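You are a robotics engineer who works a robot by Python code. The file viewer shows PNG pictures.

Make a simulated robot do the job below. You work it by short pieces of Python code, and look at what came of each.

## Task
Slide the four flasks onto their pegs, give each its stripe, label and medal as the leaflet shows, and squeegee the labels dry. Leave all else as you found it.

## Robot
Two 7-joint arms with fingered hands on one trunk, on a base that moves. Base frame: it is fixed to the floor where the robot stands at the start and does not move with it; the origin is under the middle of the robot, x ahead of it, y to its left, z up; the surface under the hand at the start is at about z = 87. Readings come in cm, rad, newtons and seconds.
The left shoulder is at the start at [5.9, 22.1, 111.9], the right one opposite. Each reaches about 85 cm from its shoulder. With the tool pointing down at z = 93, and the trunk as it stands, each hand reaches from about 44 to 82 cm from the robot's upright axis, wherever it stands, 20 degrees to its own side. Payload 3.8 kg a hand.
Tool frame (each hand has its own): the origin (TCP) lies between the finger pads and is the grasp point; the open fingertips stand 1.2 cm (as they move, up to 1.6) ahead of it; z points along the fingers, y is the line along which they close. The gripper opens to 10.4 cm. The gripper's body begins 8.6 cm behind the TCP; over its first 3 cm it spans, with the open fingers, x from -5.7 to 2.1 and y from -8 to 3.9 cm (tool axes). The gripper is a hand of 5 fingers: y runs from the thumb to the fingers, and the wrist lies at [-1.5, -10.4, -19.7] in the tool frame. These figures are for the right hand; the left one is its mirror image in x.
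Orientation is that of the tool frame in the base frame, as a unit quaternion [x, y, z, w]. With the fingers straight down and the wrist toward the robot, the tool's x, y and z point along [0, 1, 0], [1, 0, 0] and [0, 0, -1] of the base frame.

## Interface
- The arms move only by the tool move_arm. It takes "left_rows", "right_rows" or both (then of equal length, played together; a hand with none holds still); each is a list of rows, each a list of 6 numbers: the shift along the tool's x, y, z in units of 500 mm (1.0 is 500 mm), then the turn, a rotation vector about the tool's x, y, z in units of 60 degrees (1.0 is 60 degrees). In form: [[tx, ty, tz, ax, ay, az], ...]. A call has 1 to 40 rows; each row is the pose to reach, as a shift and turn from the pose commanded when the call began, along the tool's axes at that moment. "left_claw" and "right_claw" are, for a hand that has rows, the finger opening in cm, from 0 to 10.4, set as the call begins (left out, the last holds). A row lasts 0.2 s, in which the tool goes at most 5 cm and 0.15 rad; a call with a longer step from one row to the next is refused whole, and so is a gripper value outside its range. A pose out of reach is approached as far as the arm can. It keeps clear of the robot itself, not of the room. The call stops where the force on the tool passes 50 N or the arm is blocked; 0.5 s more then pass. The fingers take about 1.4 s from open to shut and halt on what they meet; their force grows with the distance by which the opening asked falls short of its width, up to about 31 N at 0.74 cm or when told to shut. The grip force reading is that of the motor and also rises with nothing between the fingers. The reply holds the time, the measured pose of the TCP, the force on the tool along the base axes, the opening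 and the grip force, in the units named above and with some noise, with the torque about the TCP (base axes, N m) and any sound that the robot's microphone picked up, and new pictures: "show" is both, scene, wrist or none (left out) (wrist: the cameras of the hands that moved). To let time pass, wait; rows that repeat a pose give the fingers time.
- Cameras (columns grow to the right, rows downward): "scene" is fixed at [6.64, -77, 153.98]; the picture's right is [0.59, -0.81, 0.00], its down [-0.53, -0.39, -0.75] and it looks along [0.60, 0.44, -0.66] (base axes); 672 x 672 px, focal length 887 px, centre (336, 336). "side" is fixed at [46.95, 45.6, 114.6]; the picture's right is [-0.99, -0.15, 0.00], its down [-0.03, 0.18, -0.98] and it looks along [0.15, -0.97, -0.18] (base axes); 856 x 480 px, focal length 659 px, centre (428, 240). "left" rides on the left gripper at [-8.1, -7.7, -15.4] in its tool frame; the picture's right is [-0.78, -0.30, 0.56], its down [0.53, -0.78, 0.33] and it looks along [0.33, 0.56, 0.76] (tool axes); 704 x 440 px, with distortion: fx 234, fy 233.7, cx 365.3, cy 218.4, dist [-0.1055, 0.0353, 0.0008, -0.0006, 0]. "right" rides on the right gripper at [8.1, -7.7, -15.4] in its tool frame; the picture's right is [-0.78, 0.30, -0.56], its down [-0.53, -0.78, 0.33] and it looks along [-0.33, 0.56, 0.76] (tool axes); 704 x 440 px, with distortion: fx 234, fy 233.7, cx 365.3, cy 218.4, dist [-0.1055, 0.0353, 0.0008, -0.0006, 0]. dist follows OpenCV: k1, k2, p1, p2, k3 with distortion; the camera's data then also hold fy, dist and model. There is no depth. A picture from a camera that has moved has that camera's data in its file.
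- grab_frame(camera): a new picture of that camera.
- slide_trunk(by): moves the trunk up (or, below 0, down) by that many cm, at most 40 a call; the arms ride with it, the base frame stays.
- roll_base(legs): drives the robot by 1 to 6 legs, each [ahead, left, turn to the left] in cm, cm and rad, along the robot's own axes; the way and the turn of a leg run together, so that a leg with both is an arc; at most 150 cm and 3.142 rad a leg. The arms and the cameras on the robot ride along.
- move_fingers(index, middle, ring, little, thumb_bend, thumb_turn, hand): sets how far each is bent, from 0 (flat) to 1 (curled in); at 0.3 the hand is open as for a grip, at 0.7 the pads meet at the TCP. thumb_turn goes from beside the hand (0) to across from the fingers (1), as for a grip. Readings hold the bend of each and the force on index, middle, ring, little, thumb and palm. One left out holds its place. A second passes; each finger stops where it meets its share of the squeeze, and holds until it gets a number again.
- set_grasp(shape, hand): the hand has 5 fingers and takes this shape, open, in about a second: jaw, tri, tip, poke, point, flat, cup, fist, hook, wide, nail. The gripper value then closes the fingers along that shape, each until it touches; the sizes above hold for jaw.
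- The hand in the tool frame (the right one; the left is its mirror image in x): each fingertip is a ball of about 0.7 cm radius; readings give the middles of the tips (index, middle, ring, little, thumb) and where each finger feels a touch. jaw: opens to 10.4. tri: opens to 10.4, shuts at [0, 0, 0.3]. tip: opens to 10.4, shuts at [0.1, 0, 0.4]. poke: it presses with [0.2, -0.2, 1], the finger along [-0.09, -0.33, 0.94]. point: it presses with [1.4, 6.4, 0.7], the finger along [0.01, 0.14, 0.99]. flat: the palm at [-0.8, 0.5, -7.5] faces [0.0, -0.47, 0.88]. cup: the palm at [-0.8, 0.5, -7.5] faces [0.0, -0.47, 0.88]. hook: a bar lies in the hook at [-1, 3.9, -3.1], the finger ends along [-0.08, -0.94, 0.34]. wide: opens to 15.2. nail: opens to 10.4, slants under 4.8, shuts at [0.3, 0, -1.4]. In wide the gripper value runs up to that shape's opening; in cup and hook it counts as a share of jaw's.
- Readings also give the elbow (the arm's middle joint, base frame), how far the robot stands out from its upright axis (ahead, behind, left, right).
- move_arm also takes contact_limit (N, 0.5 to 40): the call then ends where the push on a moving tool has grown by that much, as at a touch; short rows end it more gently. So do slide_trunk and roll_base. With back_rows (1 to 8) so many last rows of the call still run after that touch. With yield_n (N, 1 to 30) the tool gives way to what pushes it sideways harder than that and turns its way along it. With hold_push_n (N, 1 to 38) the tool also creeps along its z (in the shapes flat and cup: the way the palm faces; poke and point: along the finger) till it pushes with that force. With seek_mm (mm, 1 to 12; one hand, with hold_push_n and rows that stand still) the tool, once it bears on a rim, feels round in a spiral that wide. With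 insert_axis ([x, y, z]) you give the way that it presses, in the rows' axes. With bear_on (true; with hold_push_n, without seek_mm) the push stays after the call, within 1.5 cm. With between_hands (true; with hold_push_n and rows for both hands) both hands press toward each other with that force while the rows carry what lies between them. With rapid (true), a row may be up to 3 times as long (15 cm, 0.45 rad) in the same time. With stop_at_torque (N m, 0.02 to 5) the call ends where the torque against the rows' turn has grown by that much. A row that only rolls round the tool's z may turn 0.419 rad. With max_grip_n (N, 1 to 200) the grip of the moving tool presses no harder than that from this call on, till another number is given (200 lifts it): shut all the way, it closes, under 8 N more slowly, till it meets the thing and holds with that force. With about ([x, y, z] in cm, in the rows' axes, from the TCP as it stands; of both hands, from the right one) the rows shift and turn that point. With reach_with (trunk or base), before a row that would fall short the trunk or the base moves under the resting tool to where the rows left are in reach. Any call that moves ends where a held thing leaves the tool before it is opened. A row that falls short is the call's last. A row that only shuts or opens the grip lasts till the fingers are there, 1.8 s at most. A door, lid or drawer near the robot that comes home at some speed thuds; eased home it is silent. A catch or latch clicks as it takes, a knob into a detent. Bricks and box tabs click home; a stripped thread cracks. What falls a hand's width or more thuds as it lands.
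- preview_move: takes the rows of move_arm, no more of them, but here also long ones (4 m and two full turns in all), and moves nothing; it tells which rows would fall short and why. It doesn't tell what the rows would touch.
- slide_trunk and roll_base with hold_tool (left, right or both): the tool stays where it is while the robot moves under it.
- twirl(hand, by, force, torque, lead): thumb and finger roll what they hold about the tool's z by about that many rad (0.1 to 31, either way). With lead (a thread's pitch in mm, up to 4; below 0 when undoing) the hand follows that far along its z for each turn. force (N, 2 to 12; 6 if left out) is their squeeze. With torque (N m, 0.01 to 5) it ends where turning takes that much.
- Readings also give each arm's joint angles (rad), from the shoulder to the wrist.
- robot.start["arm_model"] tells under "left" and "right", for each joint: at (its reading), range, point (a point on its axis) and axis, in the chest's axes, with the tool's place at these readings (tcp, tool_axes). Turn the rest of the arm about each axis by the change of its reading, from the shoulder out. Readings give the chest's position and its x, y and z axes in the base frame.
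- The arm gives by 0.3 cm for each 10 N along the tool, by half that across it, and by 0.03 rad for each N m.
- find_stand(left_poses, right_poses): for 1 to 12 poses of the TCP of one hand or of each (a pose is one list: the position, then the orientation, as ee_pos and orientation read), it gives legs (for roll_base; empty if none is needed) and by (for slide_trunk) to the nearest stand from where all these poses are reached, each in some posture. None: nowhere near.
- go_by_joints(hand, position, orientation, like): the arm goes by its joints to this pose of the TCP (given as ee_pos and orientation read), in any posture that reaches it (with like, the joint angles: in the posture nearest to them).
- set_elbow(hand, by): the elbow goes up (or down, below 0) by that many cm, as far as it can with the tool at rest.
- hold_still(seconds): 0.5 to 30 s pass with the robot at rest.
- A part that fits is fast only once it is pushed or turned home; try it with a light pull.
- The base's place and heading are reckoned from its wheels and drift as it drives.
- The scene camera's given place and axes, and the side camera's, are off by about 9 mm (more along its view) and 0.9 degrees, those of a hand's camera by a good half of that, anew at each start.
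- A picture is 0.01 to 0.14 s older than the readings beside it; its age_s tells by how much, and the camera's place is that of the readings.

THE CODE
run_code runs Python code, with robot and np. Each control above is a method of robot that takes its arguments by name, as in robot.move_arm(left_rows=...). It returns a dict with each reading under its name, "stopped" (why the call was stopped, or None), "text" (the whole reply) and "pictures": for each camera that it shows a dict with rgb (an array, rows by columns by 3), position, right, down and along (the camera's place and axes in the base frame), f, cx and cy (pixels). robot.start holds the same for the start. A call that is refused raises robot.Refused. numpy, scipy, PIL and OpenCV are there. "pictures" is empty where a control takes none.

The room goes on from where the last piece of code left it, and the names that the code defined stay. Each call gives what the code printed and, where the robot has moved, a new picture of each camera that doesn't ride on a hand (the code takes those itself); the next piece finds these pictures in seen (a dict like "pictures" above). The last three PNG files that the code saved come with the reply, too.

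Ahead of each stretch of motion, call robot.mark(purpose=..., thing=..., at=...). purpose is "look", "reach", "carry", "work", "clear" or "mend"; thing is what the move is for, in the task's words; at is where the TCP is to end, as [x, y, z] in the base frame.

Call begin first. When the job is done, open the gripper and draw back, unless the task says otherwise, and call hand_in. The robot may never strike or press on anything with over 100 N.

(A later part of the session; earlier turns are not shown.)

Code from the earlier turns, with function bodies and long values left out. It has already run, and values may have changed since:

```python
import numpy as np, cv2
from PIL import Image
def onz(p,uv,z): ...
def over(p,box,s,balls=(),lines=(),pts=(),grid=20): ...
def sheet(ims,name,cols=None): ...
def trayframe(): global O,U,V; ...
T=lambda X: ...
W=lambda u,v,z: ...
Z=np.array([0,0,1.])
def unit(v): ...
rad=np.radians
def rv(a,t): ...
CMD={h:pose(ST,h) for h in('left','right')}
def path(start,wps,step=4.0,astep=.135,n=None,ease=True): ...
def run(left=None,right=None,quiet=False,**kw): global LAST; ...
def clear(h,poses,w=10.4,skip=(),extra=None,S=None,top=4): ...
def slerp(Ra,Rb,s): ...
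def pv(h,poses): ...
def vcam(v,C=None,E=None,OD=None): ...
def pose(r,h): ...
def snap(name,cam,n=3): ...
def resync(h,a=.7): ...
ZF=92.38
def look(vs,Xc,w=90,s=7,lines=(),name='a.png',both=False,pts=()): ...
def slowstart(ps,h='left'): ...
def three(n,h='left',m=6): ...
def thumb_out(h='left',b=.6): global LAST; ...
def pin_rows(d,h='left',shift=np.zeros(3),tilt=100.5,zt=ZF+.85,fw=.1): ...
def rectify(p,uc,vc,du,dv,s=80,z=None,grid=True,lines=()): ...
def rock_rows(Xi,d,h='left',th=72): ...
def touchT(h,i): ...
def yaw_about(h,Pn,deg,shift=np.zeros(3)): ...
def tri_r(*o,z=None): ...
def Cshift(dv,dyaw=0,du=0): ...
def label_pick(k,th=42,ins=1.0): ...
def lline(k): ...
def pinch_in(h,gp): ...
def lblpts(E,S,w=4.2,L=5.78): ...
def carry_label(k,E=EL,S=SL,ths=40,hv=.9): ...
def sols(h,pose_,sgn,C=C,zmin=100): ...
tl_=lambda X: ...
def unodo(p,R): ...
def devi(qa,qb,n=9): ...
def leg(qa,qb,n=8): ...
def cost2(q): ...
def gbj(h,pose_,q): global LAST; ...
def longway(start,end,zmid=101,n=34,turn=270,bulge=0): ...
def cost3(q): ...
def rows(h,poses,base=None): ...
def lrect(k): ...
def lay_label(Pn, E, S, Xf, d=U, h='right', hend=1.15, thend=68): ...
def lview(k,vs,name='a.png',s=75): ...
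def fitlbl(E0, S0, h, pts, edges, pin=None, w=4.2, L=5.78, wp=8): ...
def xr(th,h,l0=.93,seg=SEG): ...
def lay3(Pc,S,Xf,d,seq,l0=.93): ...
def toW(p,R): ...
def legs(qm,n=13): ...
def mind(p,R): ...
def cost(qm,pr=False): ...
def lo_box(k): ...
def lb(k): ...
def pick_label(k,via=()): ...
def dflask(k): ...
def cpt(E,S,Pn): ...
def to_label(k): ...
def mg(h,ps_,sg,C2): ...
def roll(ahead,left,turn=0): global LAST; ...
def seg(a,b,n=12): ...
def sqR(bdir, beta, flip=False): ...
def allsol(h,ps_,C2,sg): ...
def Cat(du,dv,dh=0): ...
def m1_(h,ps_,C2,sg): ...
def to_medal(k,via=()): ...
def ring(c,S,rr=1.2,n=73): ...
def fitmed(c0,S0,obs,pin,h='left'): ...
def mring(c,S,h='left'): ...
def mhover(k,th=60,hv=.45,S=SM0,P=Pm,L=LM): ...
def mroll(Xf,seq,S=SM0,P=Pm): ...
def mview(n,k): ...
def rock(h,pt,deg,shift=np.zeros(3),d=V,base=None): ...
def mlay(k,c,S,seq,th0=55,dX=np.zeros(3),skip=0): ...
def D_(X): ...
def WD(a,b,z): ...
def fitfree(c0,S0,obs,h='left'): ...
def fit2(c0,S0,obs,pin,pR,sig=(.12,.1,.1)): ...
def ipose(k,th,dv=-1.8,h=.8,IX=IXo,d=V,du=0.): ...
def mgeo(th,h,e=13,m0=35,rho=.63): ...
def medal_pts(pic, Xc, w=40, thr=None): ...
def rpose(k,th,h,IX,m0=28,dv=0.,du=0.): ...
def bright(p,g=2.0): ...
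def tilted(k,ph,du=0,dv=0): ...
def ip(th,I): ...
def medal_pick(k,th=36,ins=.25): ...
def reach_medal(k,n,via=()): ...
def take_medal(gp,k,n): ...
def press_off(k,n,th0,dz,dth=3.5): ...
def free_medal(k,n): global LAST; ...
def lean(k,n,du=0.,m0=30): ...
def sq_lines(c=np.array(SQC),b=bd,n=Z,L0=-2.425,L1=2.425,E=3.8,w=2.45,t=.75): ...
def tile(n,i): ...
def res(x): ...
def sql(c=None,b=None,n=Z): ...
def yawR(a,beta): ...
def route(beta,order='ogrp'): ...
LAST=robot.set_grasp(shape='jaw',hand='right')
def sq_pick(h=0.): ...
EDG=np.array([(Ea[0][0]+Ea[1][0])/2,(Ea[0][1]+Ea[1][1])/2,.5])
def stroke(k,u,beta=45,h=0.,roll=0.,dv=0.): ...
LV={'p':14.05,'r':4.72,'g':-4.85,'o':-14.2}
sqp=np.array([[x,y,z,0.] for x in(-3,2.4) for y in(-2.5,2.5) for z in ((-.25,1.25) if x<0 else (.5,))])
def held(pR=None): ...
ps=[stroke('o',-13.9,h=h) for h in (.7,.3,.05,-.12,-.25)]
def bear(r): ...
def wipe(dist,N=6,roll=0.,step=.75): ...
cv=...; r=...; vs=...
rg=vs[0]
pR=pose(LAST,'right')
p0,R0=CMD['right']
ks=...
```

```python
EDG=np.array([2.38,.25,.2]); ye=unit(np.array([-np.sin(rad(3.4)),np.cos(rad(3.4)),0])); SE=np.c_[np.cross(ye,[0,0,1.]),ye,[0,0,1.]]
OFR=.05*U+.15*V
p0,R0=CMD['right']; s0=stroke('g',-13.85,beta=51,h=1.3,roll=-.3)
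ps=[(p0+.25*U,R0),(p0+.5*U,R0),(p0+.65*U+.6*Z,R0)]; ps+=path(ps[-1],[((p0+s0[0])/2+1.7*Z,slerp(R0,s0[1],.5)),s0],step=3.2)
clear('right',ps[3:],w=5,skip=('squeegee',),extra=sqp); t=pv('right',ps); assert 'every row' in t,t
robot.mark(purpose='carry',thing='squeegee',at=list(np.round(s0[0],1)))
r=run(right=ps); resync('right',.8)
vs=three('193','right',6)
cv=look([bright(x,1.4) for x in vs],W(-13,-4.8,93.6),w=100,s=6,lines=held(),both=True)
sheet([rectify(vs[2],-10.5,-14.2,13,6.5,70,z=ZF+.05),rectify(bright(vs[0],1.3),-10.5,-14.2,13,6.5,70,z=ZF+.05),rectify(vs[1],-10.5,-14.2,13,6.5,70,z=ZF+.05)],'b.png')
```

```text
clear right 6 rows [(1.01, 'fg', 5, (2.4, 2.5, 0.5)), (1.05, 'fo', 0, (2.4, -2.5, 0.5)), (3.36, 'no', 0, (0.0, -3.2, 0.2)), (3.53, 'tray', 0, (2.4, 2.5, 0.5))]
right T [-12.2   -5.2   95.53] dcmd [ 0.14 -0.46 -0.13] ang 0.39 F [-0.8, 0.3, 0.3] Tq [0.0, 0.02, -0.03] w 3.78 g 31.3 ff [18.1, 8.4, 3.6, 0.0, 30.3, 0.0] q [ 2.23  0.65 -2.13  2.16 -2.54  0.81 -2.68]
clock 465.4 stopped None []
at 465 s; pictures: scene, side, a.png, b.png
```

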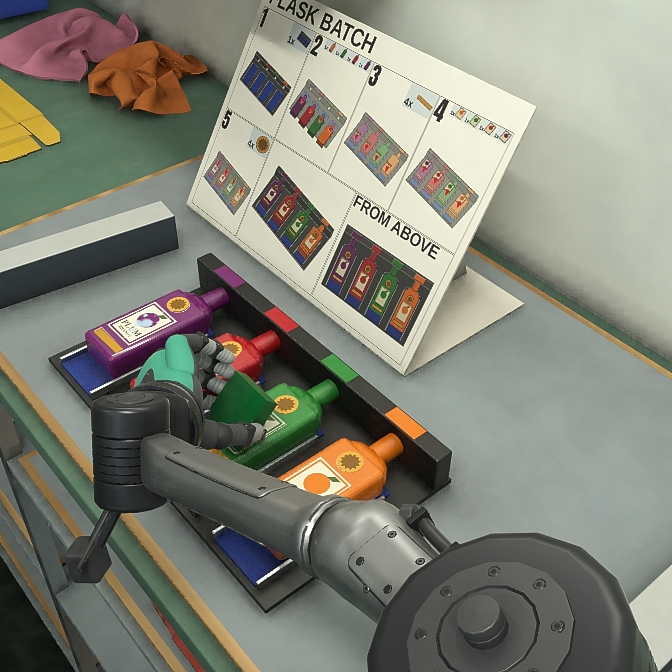

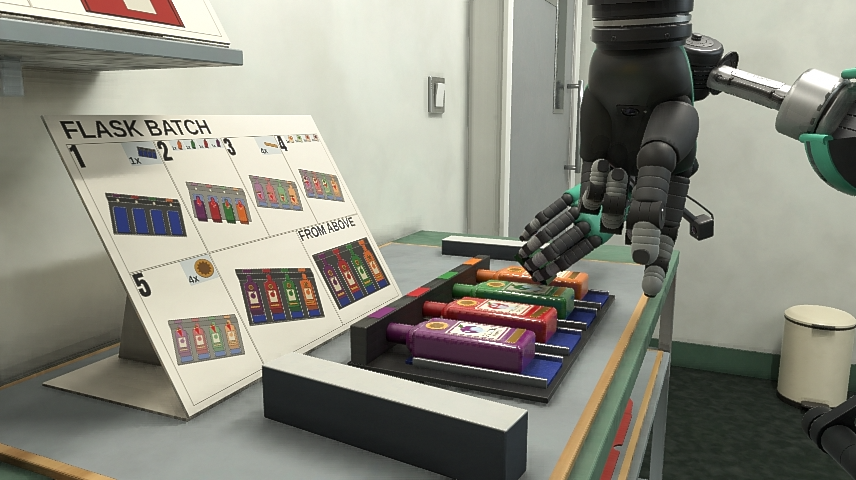

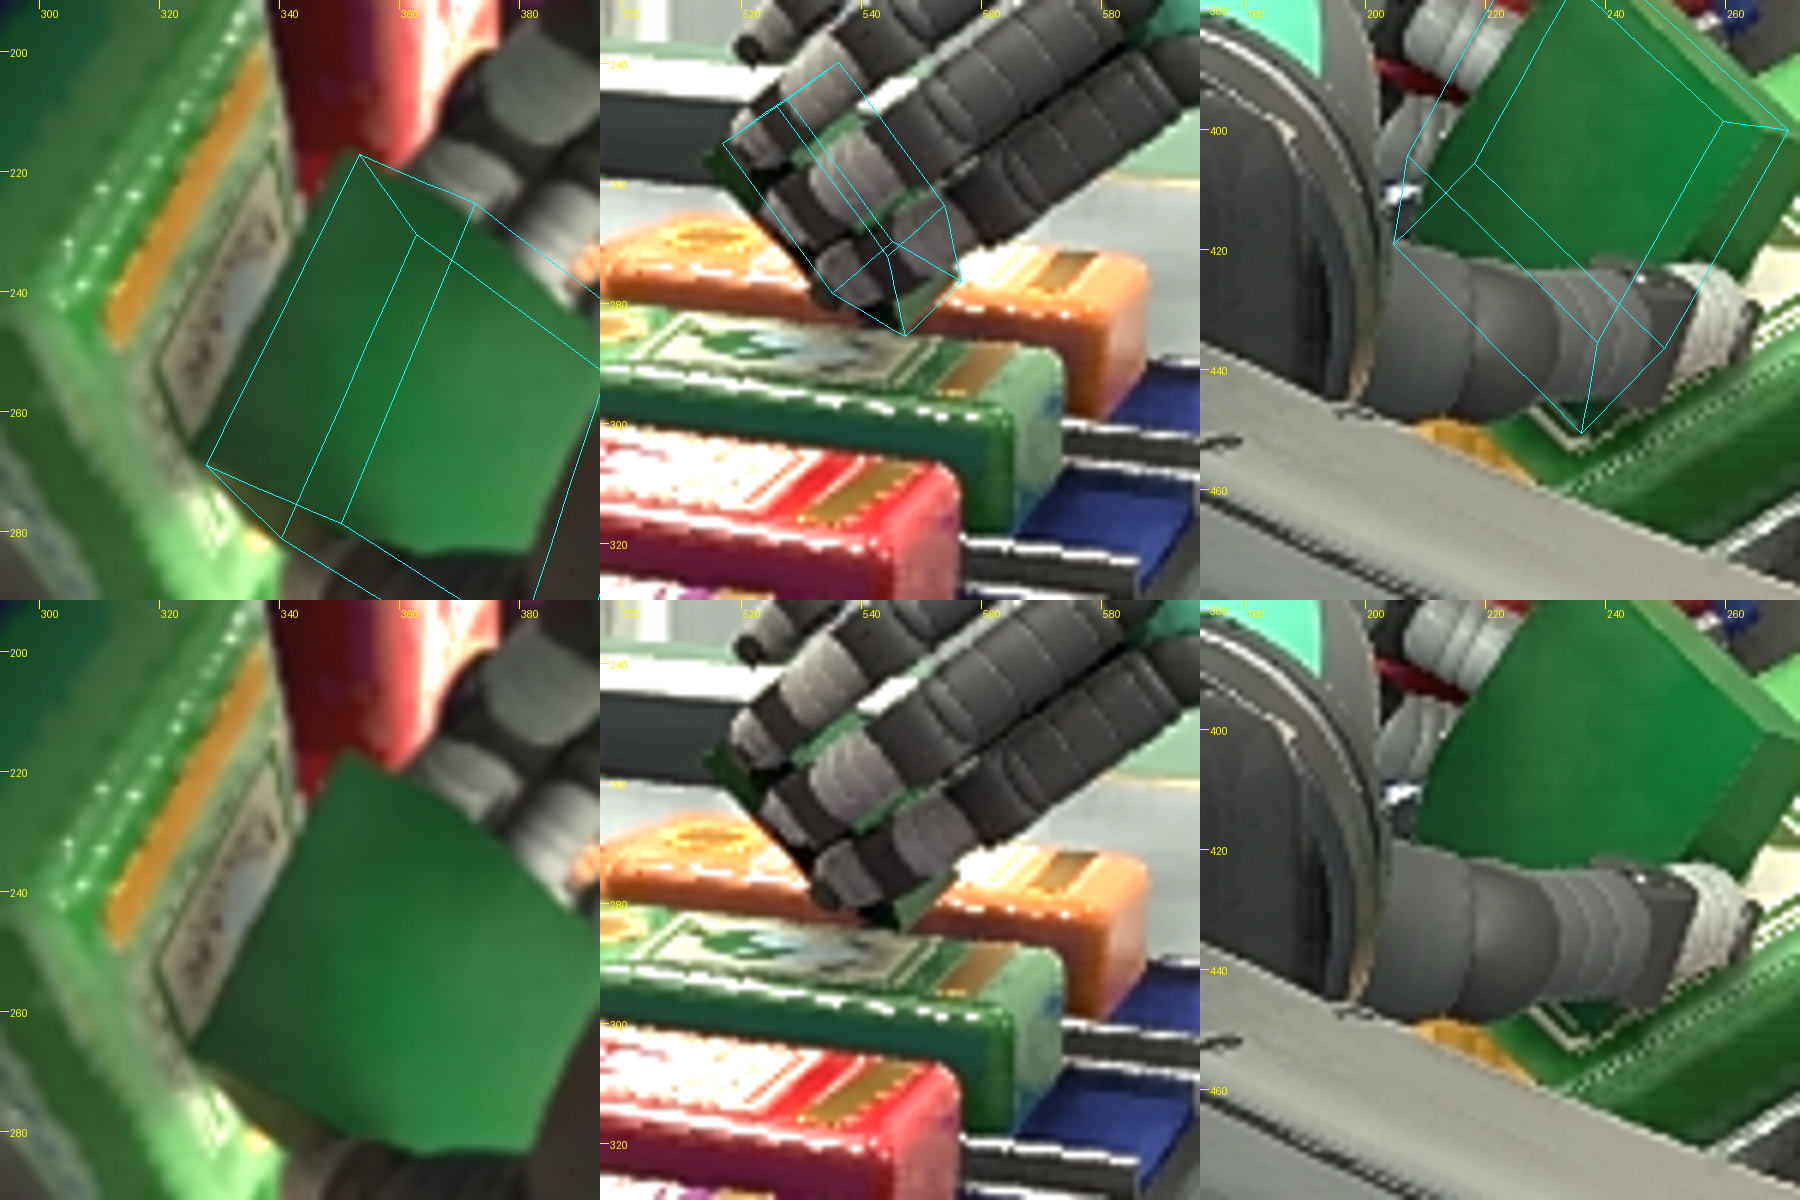

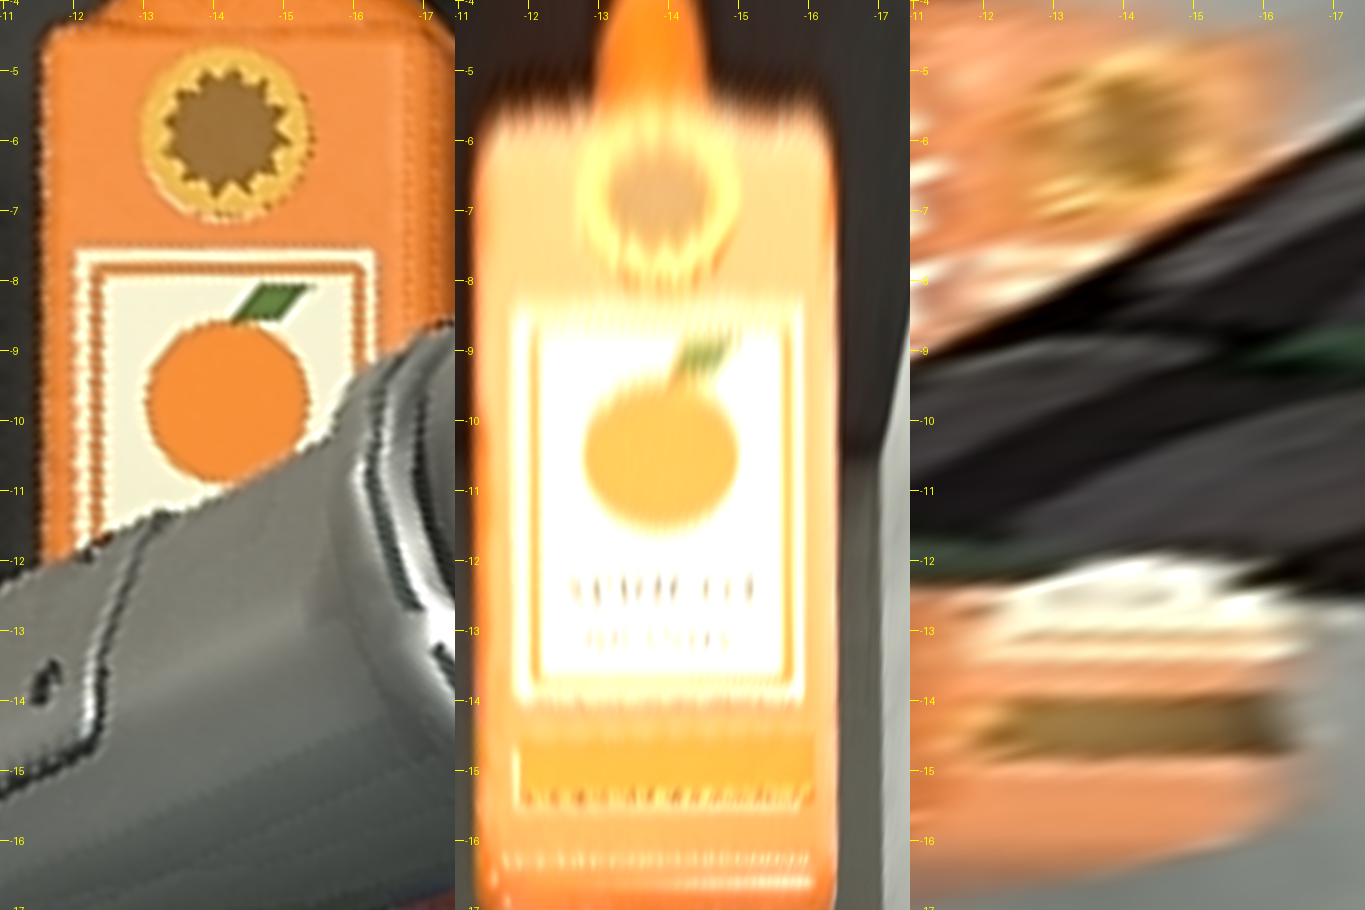

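```python
EDG=np.array([2.35,.2,.35]); OFR=.05*U+.28*V
def set_down(k,via=False):
    p0,R0=CMD['right']; s=lambda h:stroke(k,-13.9,beta=51,h=h,roll=-.3)
    if via:
        ps=[(p0+.15*U+.6*Z,R0)]; ps+=path(ps[-1],[((p0+s(1.0)[0])/2+1.5*Z,slerp(R0,s(0)[1],.5)),s(1.0)],step=3.4,ease=False)+[s(.4),s(.1),s(0)]
    else: ps=[s(.7),s(.25),s(0)]
    t=pv('right',ps); assert 'every row' in t,t
    robot.mark(purpose='carry',thing='squeegee',at=list(np.round(ps[-1][0],1)))
    r=run(right=ps); bear(r); return r
set_down('g')
vs=three('194','right',4)
cv=look([bright(x,1.4) for x in vs[:2]],W(-13,-4.8,93),w=75,s=8,lines=held(),both=True)
```

```text
right T [-12.37  -4.56  94.45] dcmd [ 0.27 -0.01  0.02] ang 0.28 F [-0.5, 0.6, 2.5] Tq [0.05, 0.01, -0.03] w 3.78 g 31.1 ff [18.7, 8.4, 3.4, 0.1, 30.0, 0.0] q [ 2.19  0.62 -2.13  2.15 -2.59  0.83 -2.64]
clock 466.4 stopped None []
edge [-13.58  -4.5   92.39] F uvz [-0.6  0.4  2.5] contact offset v 1.4
at 466 s; pictures: scene, side, a.png
```

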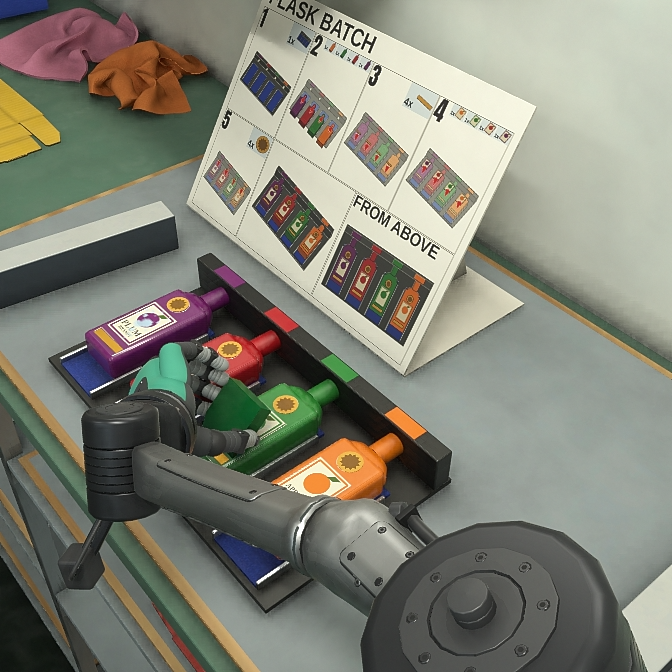

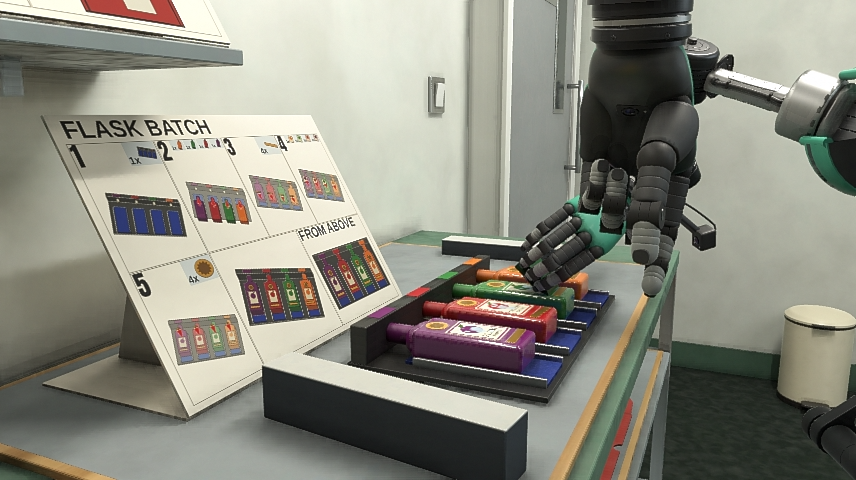

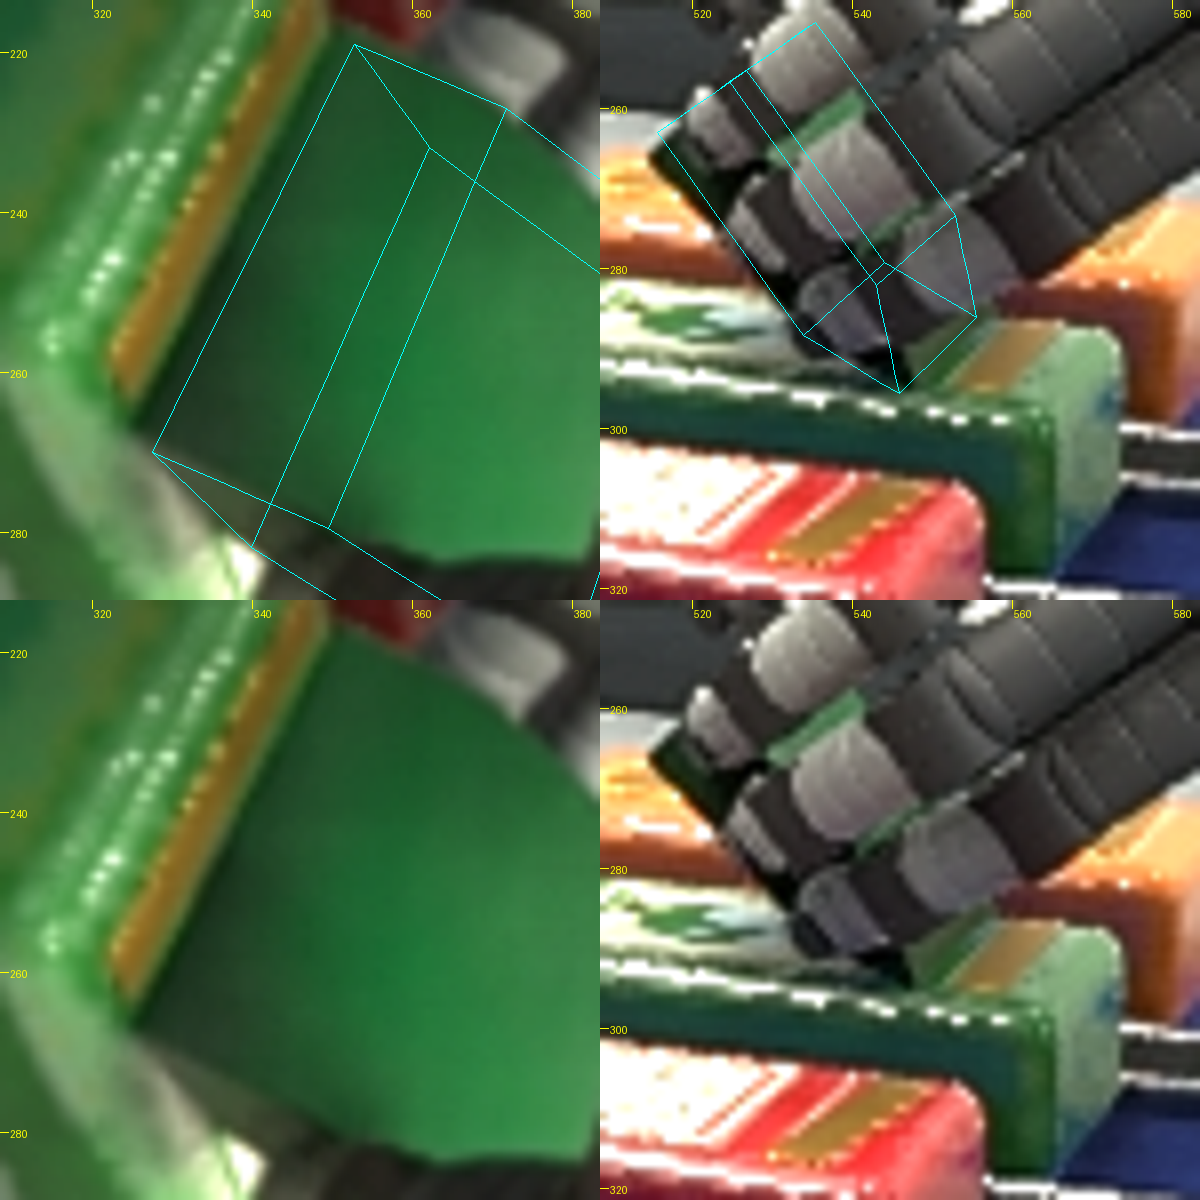

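```python
def after(n,k):
    vs=three(n,'right',6)
    return look([bright(x,1.2) for x in vs[:2]],W(-9.8,LV[k],92.8),w=100,s=8,lines=[],both=False)
r=wipe(7.0,N=5.5); after('195','g')
```

```text
(resynced right )
right T [-5.55 -4.6  94.21] dcmd [0. 0. 0.] ang 0.0 F [-1.8, 0.9, 1.9] Tq [0.02, 0.1, -0.02] w 3.69 g 31.0 ff [19.2, 8.0, 2.8, 0.0, 29.5, 0.0] q [ 2.17  0.61 -2.17  1.94 -2.53  0.64 -2.76]
clock 469.3 stopped None []
edge [-6.77 -4.55 92.16] F uvz [-2.   0.4  1.9] contact offset v -0.83
[[0.45, 2.9, 0.37], [-1.09, 2.89, 0.41], [-2.69, 2.6, 0.04], [-4.23, 2.43, -1.22], [-0.1, -3.01, 0.26]]
at 469 s; pictures: scene, side, a.png
```

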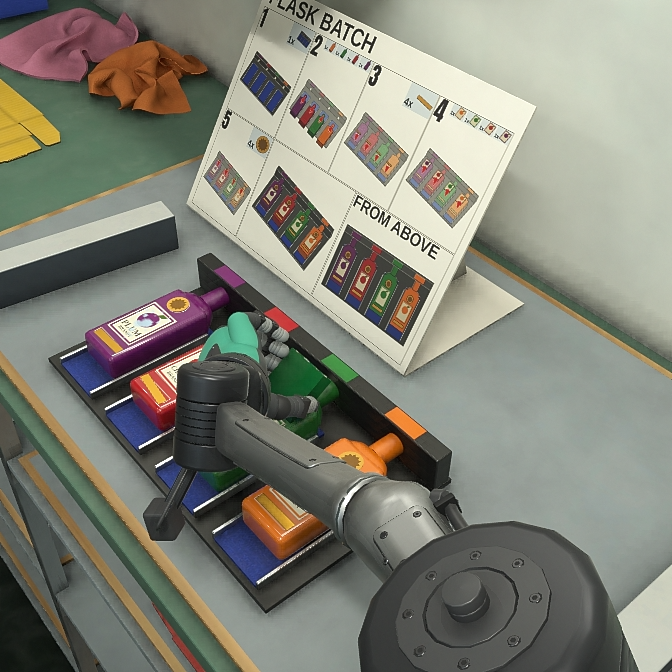

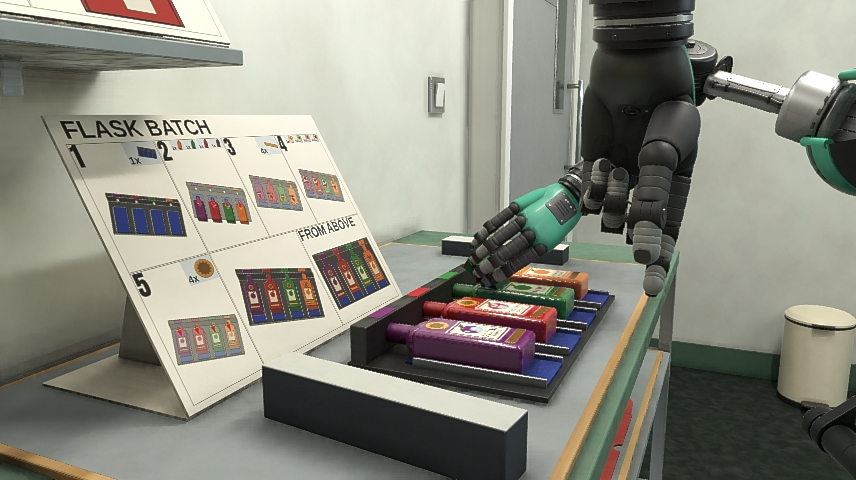

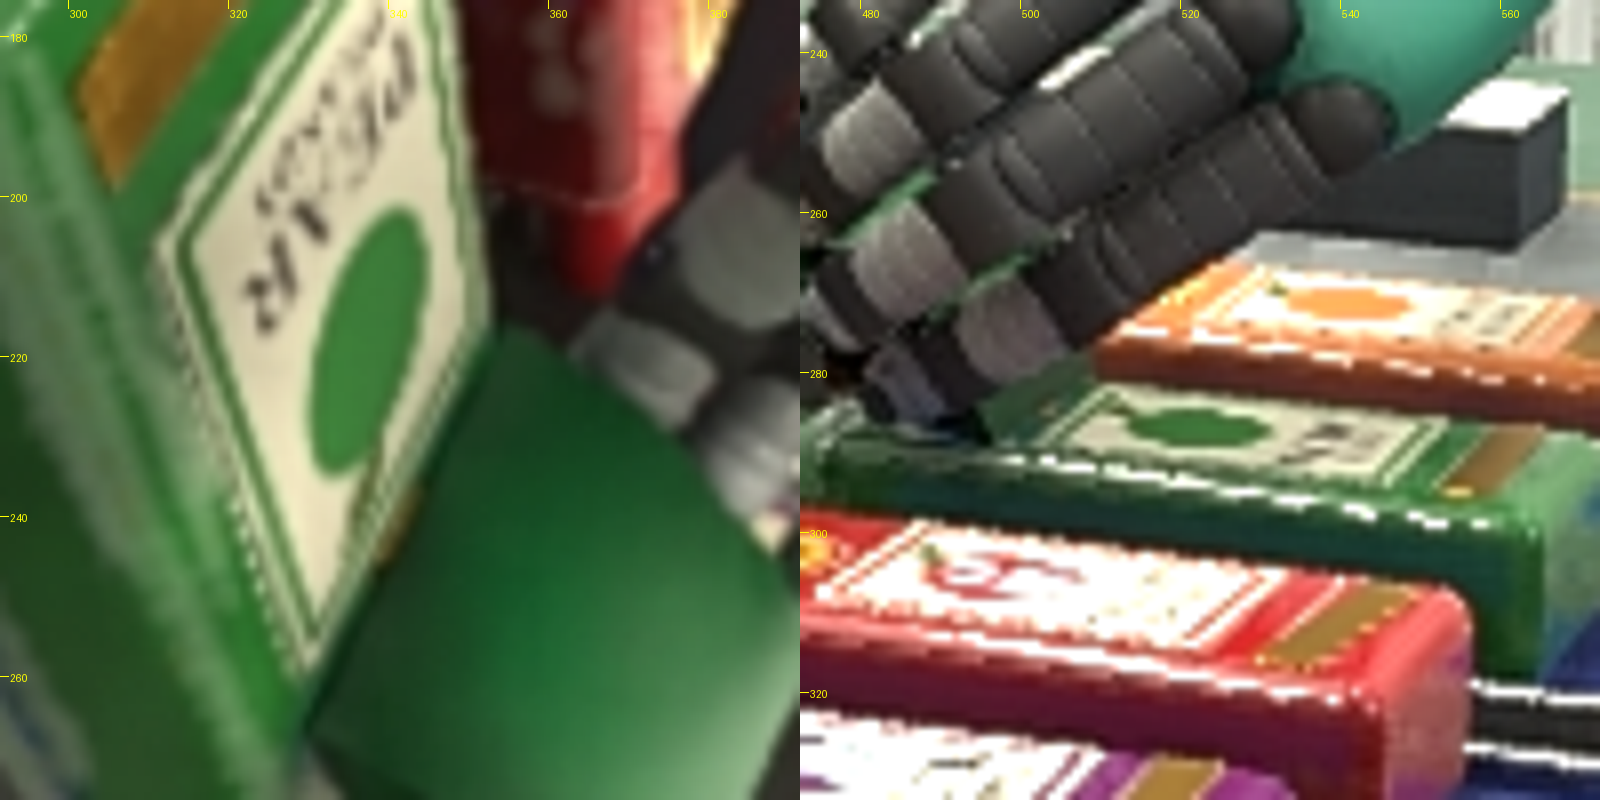

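```python
rg=snap('r196','right',16); dd=snap('d196','side',16)
def wet(p,k,s=90,z=None,du=0,dv=0):
    im=rectify(p,-10.5+du,LV[k]+dv,7.5,6,s,z=ZF+.03 if z is None else z); a=np.array(im).astype(float)
    b=(a[...,2]-a[...,0]); return im,Image.fromarray(np.clip(128+4*(b-np.median(b[200:480,170:370])),0,255).astype(np.uint8)).convert('RGB')
i1,i2=wet(rg,'g',dv=.3); i3,i4=wet(dd,'g')
sheet([i1,i2,i3],'b.png')
sheet([over(rg,(305,172,365,262),10)],'a.png')
```

```text
at 469 s; pictures: b.png, a.png
```

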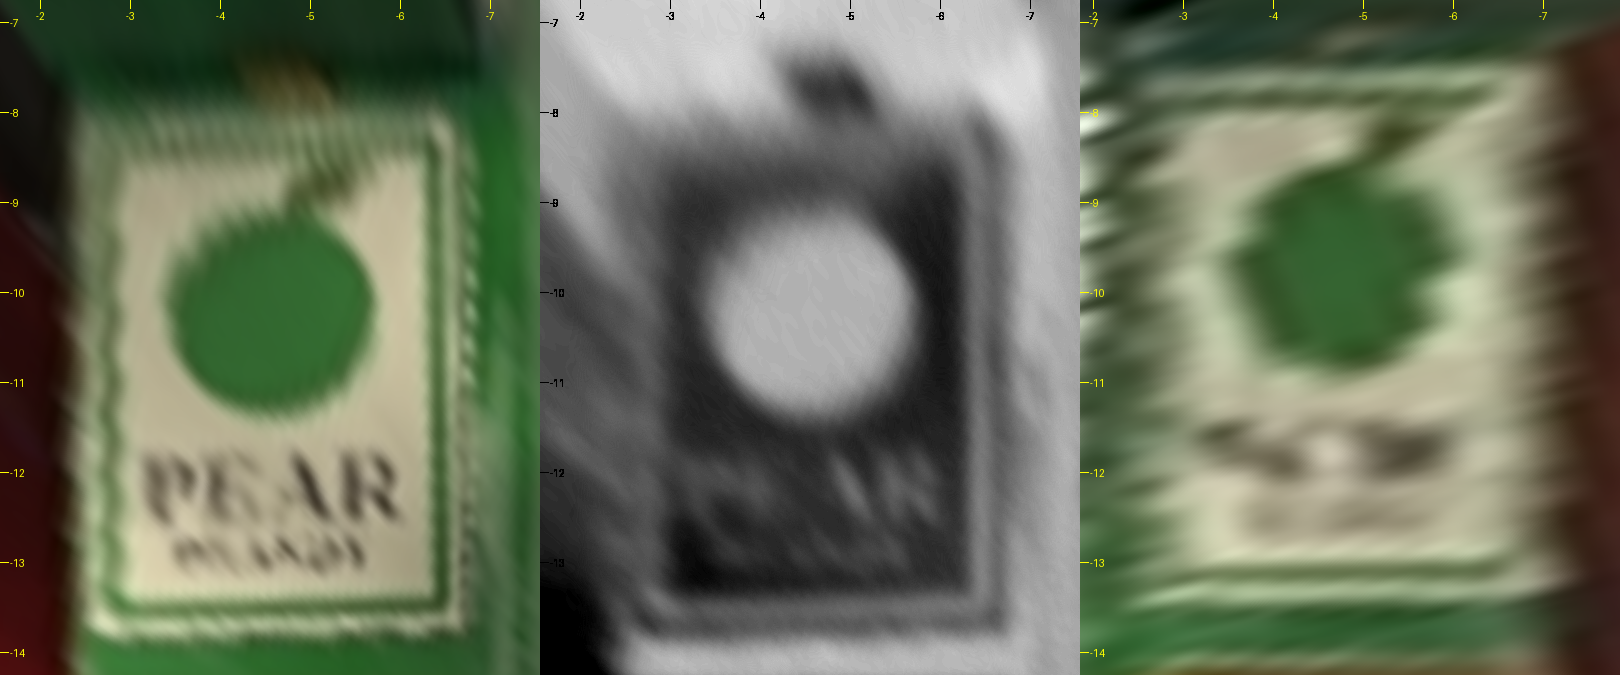

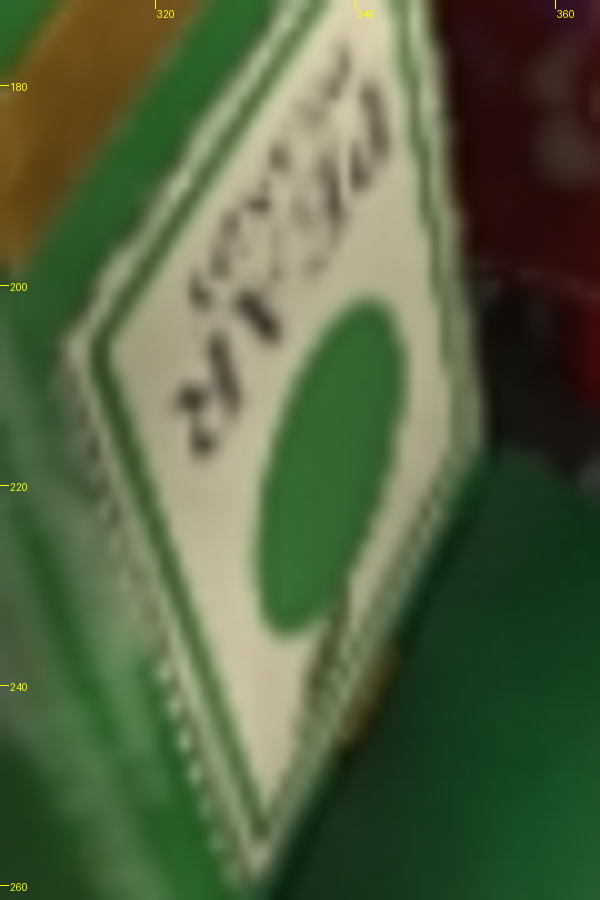

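```python
LV['r']=4.78
set_down('r',via=True)
vs=three('197','right',4)
cv=look([bright(x,1.4) for x in vs[:2]],W(-13,4.8,93),w=75,s=8,lines=held(),both=True)
```

```text
right T [-12.55   4.99  94.27] dcmd [ 0.08 -0.04 -0.16] ang 0.39 F [0.5, -0.1, 0.2] Tq [0.02, 0.01, 0.03] w 3.69 g 31.4 ff [18.2, 8.7, 4.4, 0.1, 29.5, 0.0] q [ 2.11  0.3  -2.05  1.87 -2.5   0.86 -2.62]
clock 471.5 stopped None []
edge [-13.75   5.05  92.21] F uvz [0.5 0.  0.2] contact offset v 3.18
at 472 s; pictures: scene, side, a.png
```

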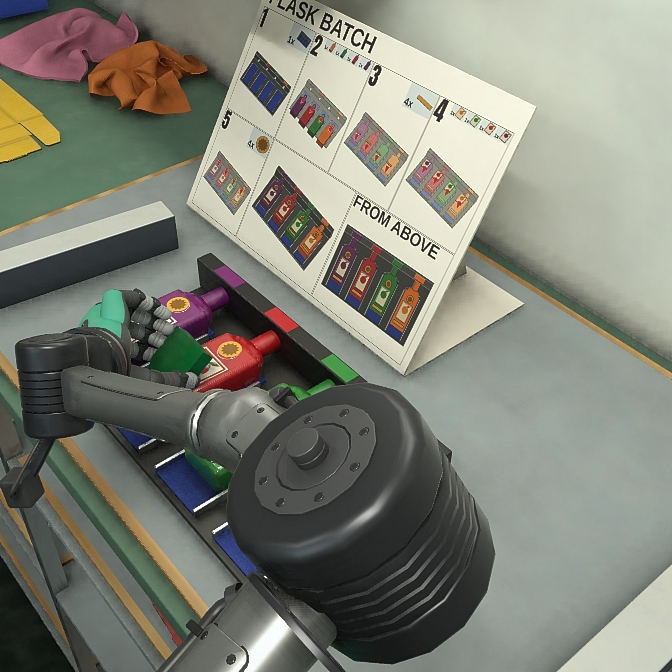

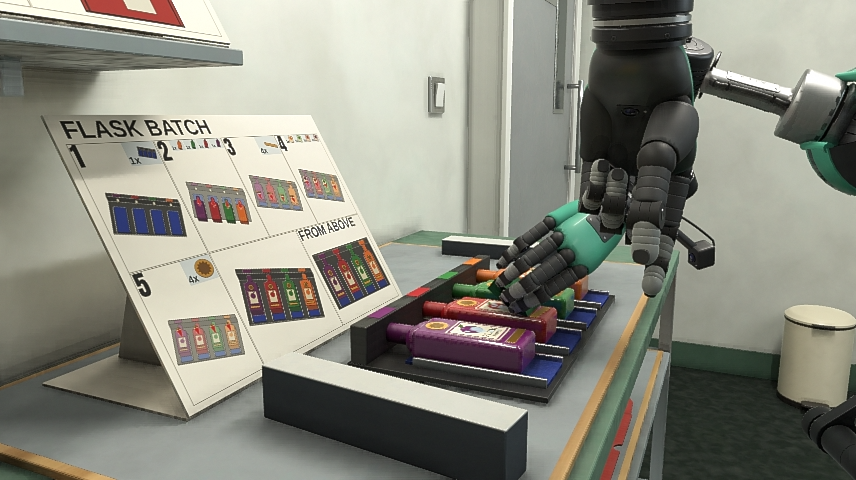

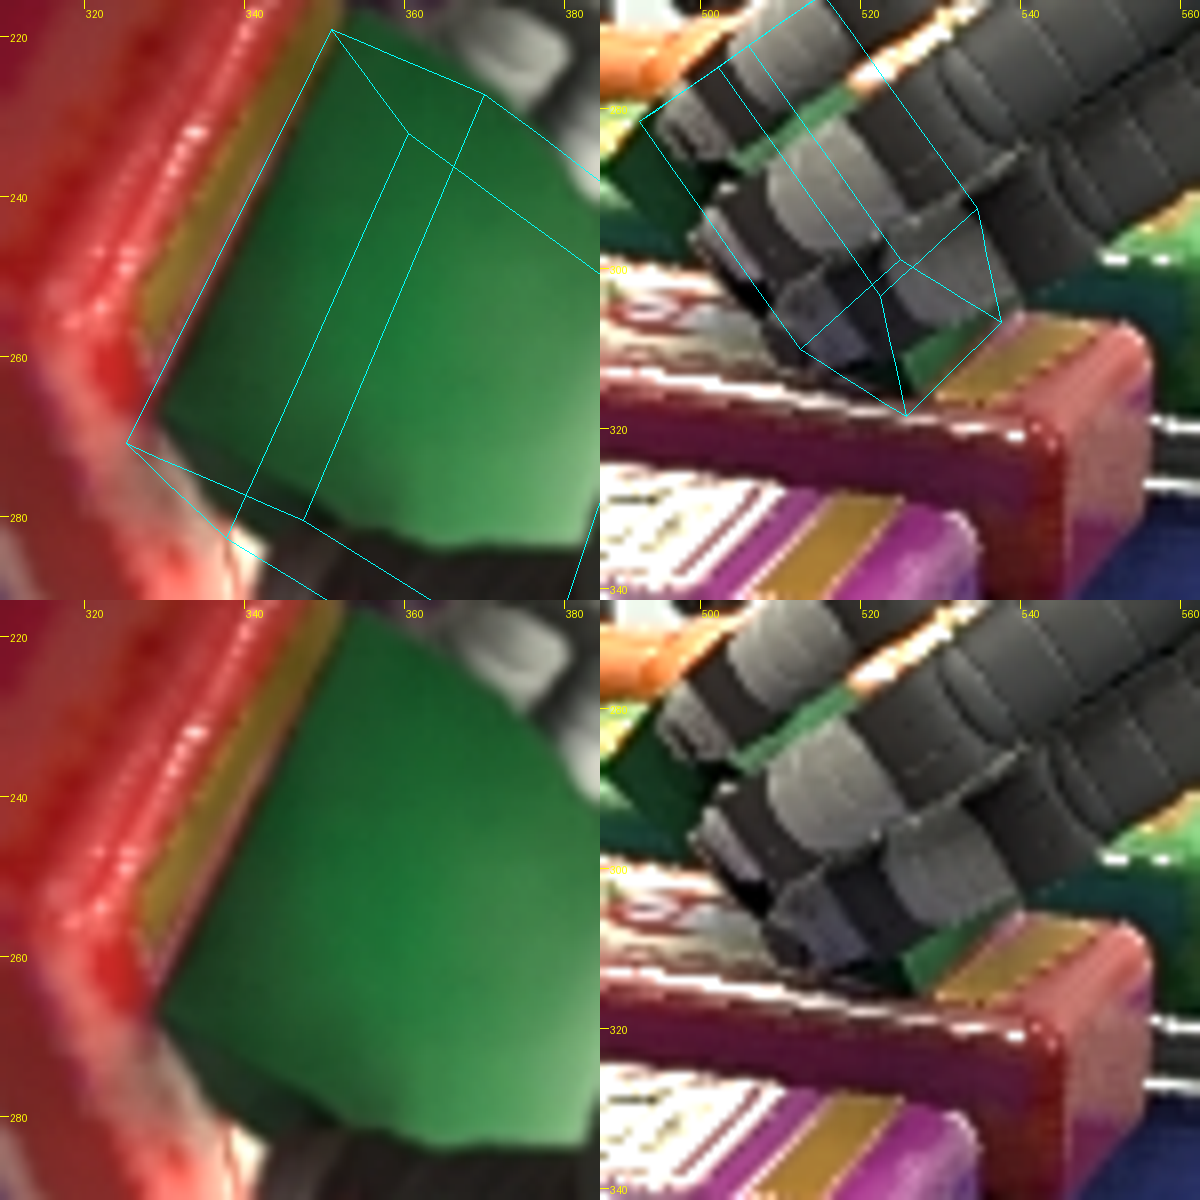

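```python
EDG=np.array([2.28,.25,.02])
def wipe(dist,N=5,dbeta=0.,step=.75,dz=0.,dv=0.,yaw=0.):
    p0,R0=CMD['right']; e0=p0+R0@EDG; Rf=lambda f:rv(Z,rad(yaw*f))[0]@rv(V,-rad(dbeta*f))[0]@R0
    n=int(np.ceil(dist/step)); ds=np.r_[0,0,0,.3,np.linspace(.3,dist,n)[1:]]
    ps=[]
    for i,x in enumerate(ds):
        R=Rf(min(1,(i+1)/2)); ps.append((e0+x*U+dz*Z+dv*V*x/dist-R@EDG,R))
    print('beta',np.degrees(np.arcsin(-(R@SE)[2,0])).round(1)); t=pv('right',ps); assert 'every row' in t,t
    clear('right',ps,w=5,skip=('squeegee',))
    robot.mark(purpose='work',thing='label',at=list(np.round(ps[-1][0],1)))
    r=run(right=ps,hold_push_n=N,insert_axis=list(map(float,R0.T@-Z))); bear(r); print(r['right_fingertips'],r['right_touch']); return r
p0,R0=CMD['right']; print(np.degrees(np.arcsin(-(rv(V,-rad(9))[0]@R0@SE)[2,0])))
```

```text
59.99879431601592
at 472 s; pictures: none, as the robot has not moved
```

```python
r=wipe(7.1,N=4.8,dbeta=9,dz=-.08,dv=-.15); after('198','r')
rg=snap('r199','right',12); i1,i2=wet(rg,'r',dv=.3); i3,i4=wet(vcam('d198'),'r'); sheet([i1,i2,i3],'b.png')
```

```text
beta 60.0
clear right 13 rows [(0.71, 'fr', 0, (0.6, 3.2, 0.3)), (2.64, 'fp', 1, (0.6, 4.1, -2.3)), (2.91, 'nr', 12, (0.6, 3.2, 0.3)), (3.25, 'tray', 0, (0.6, 3.2, 0.3))]
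(resynced right )
right T [-5.83  4.82 94.37] dcmd [0. 0. 0.] ang 0.0 F [-1.1, 0.1, 0.7] Tq [0.06, 0.08, 0.04] w 3.7 g 31.0 ff [17.2, 9.4, 5.1, 0.0, 29.2, 0.1] q [ 2.07  0.29 -2.11  1.73 -2.69  0.79 -2.62]
clock 474.8 stopped None []
edge [-6.95  4.94 92.37] F uvz [-1.1 -0.2  0.7] contact offset v 5.72
[[0.75, 2.84, 0.43], [-1.04, 2.93, 0.5], [-2.79, 2.53, -0.04], [-4.23, 2.43, -1.22], [0.04, -2.93, 0.33]] [[0.69, 2.51, 0.44], [-0.97, 2.5, 0.37], [-2.68, 2.46, 0.65], None, [-0.05, -2.63, 0.24]]
at 475 s; pictures: scene, side, a.png, b.png
```

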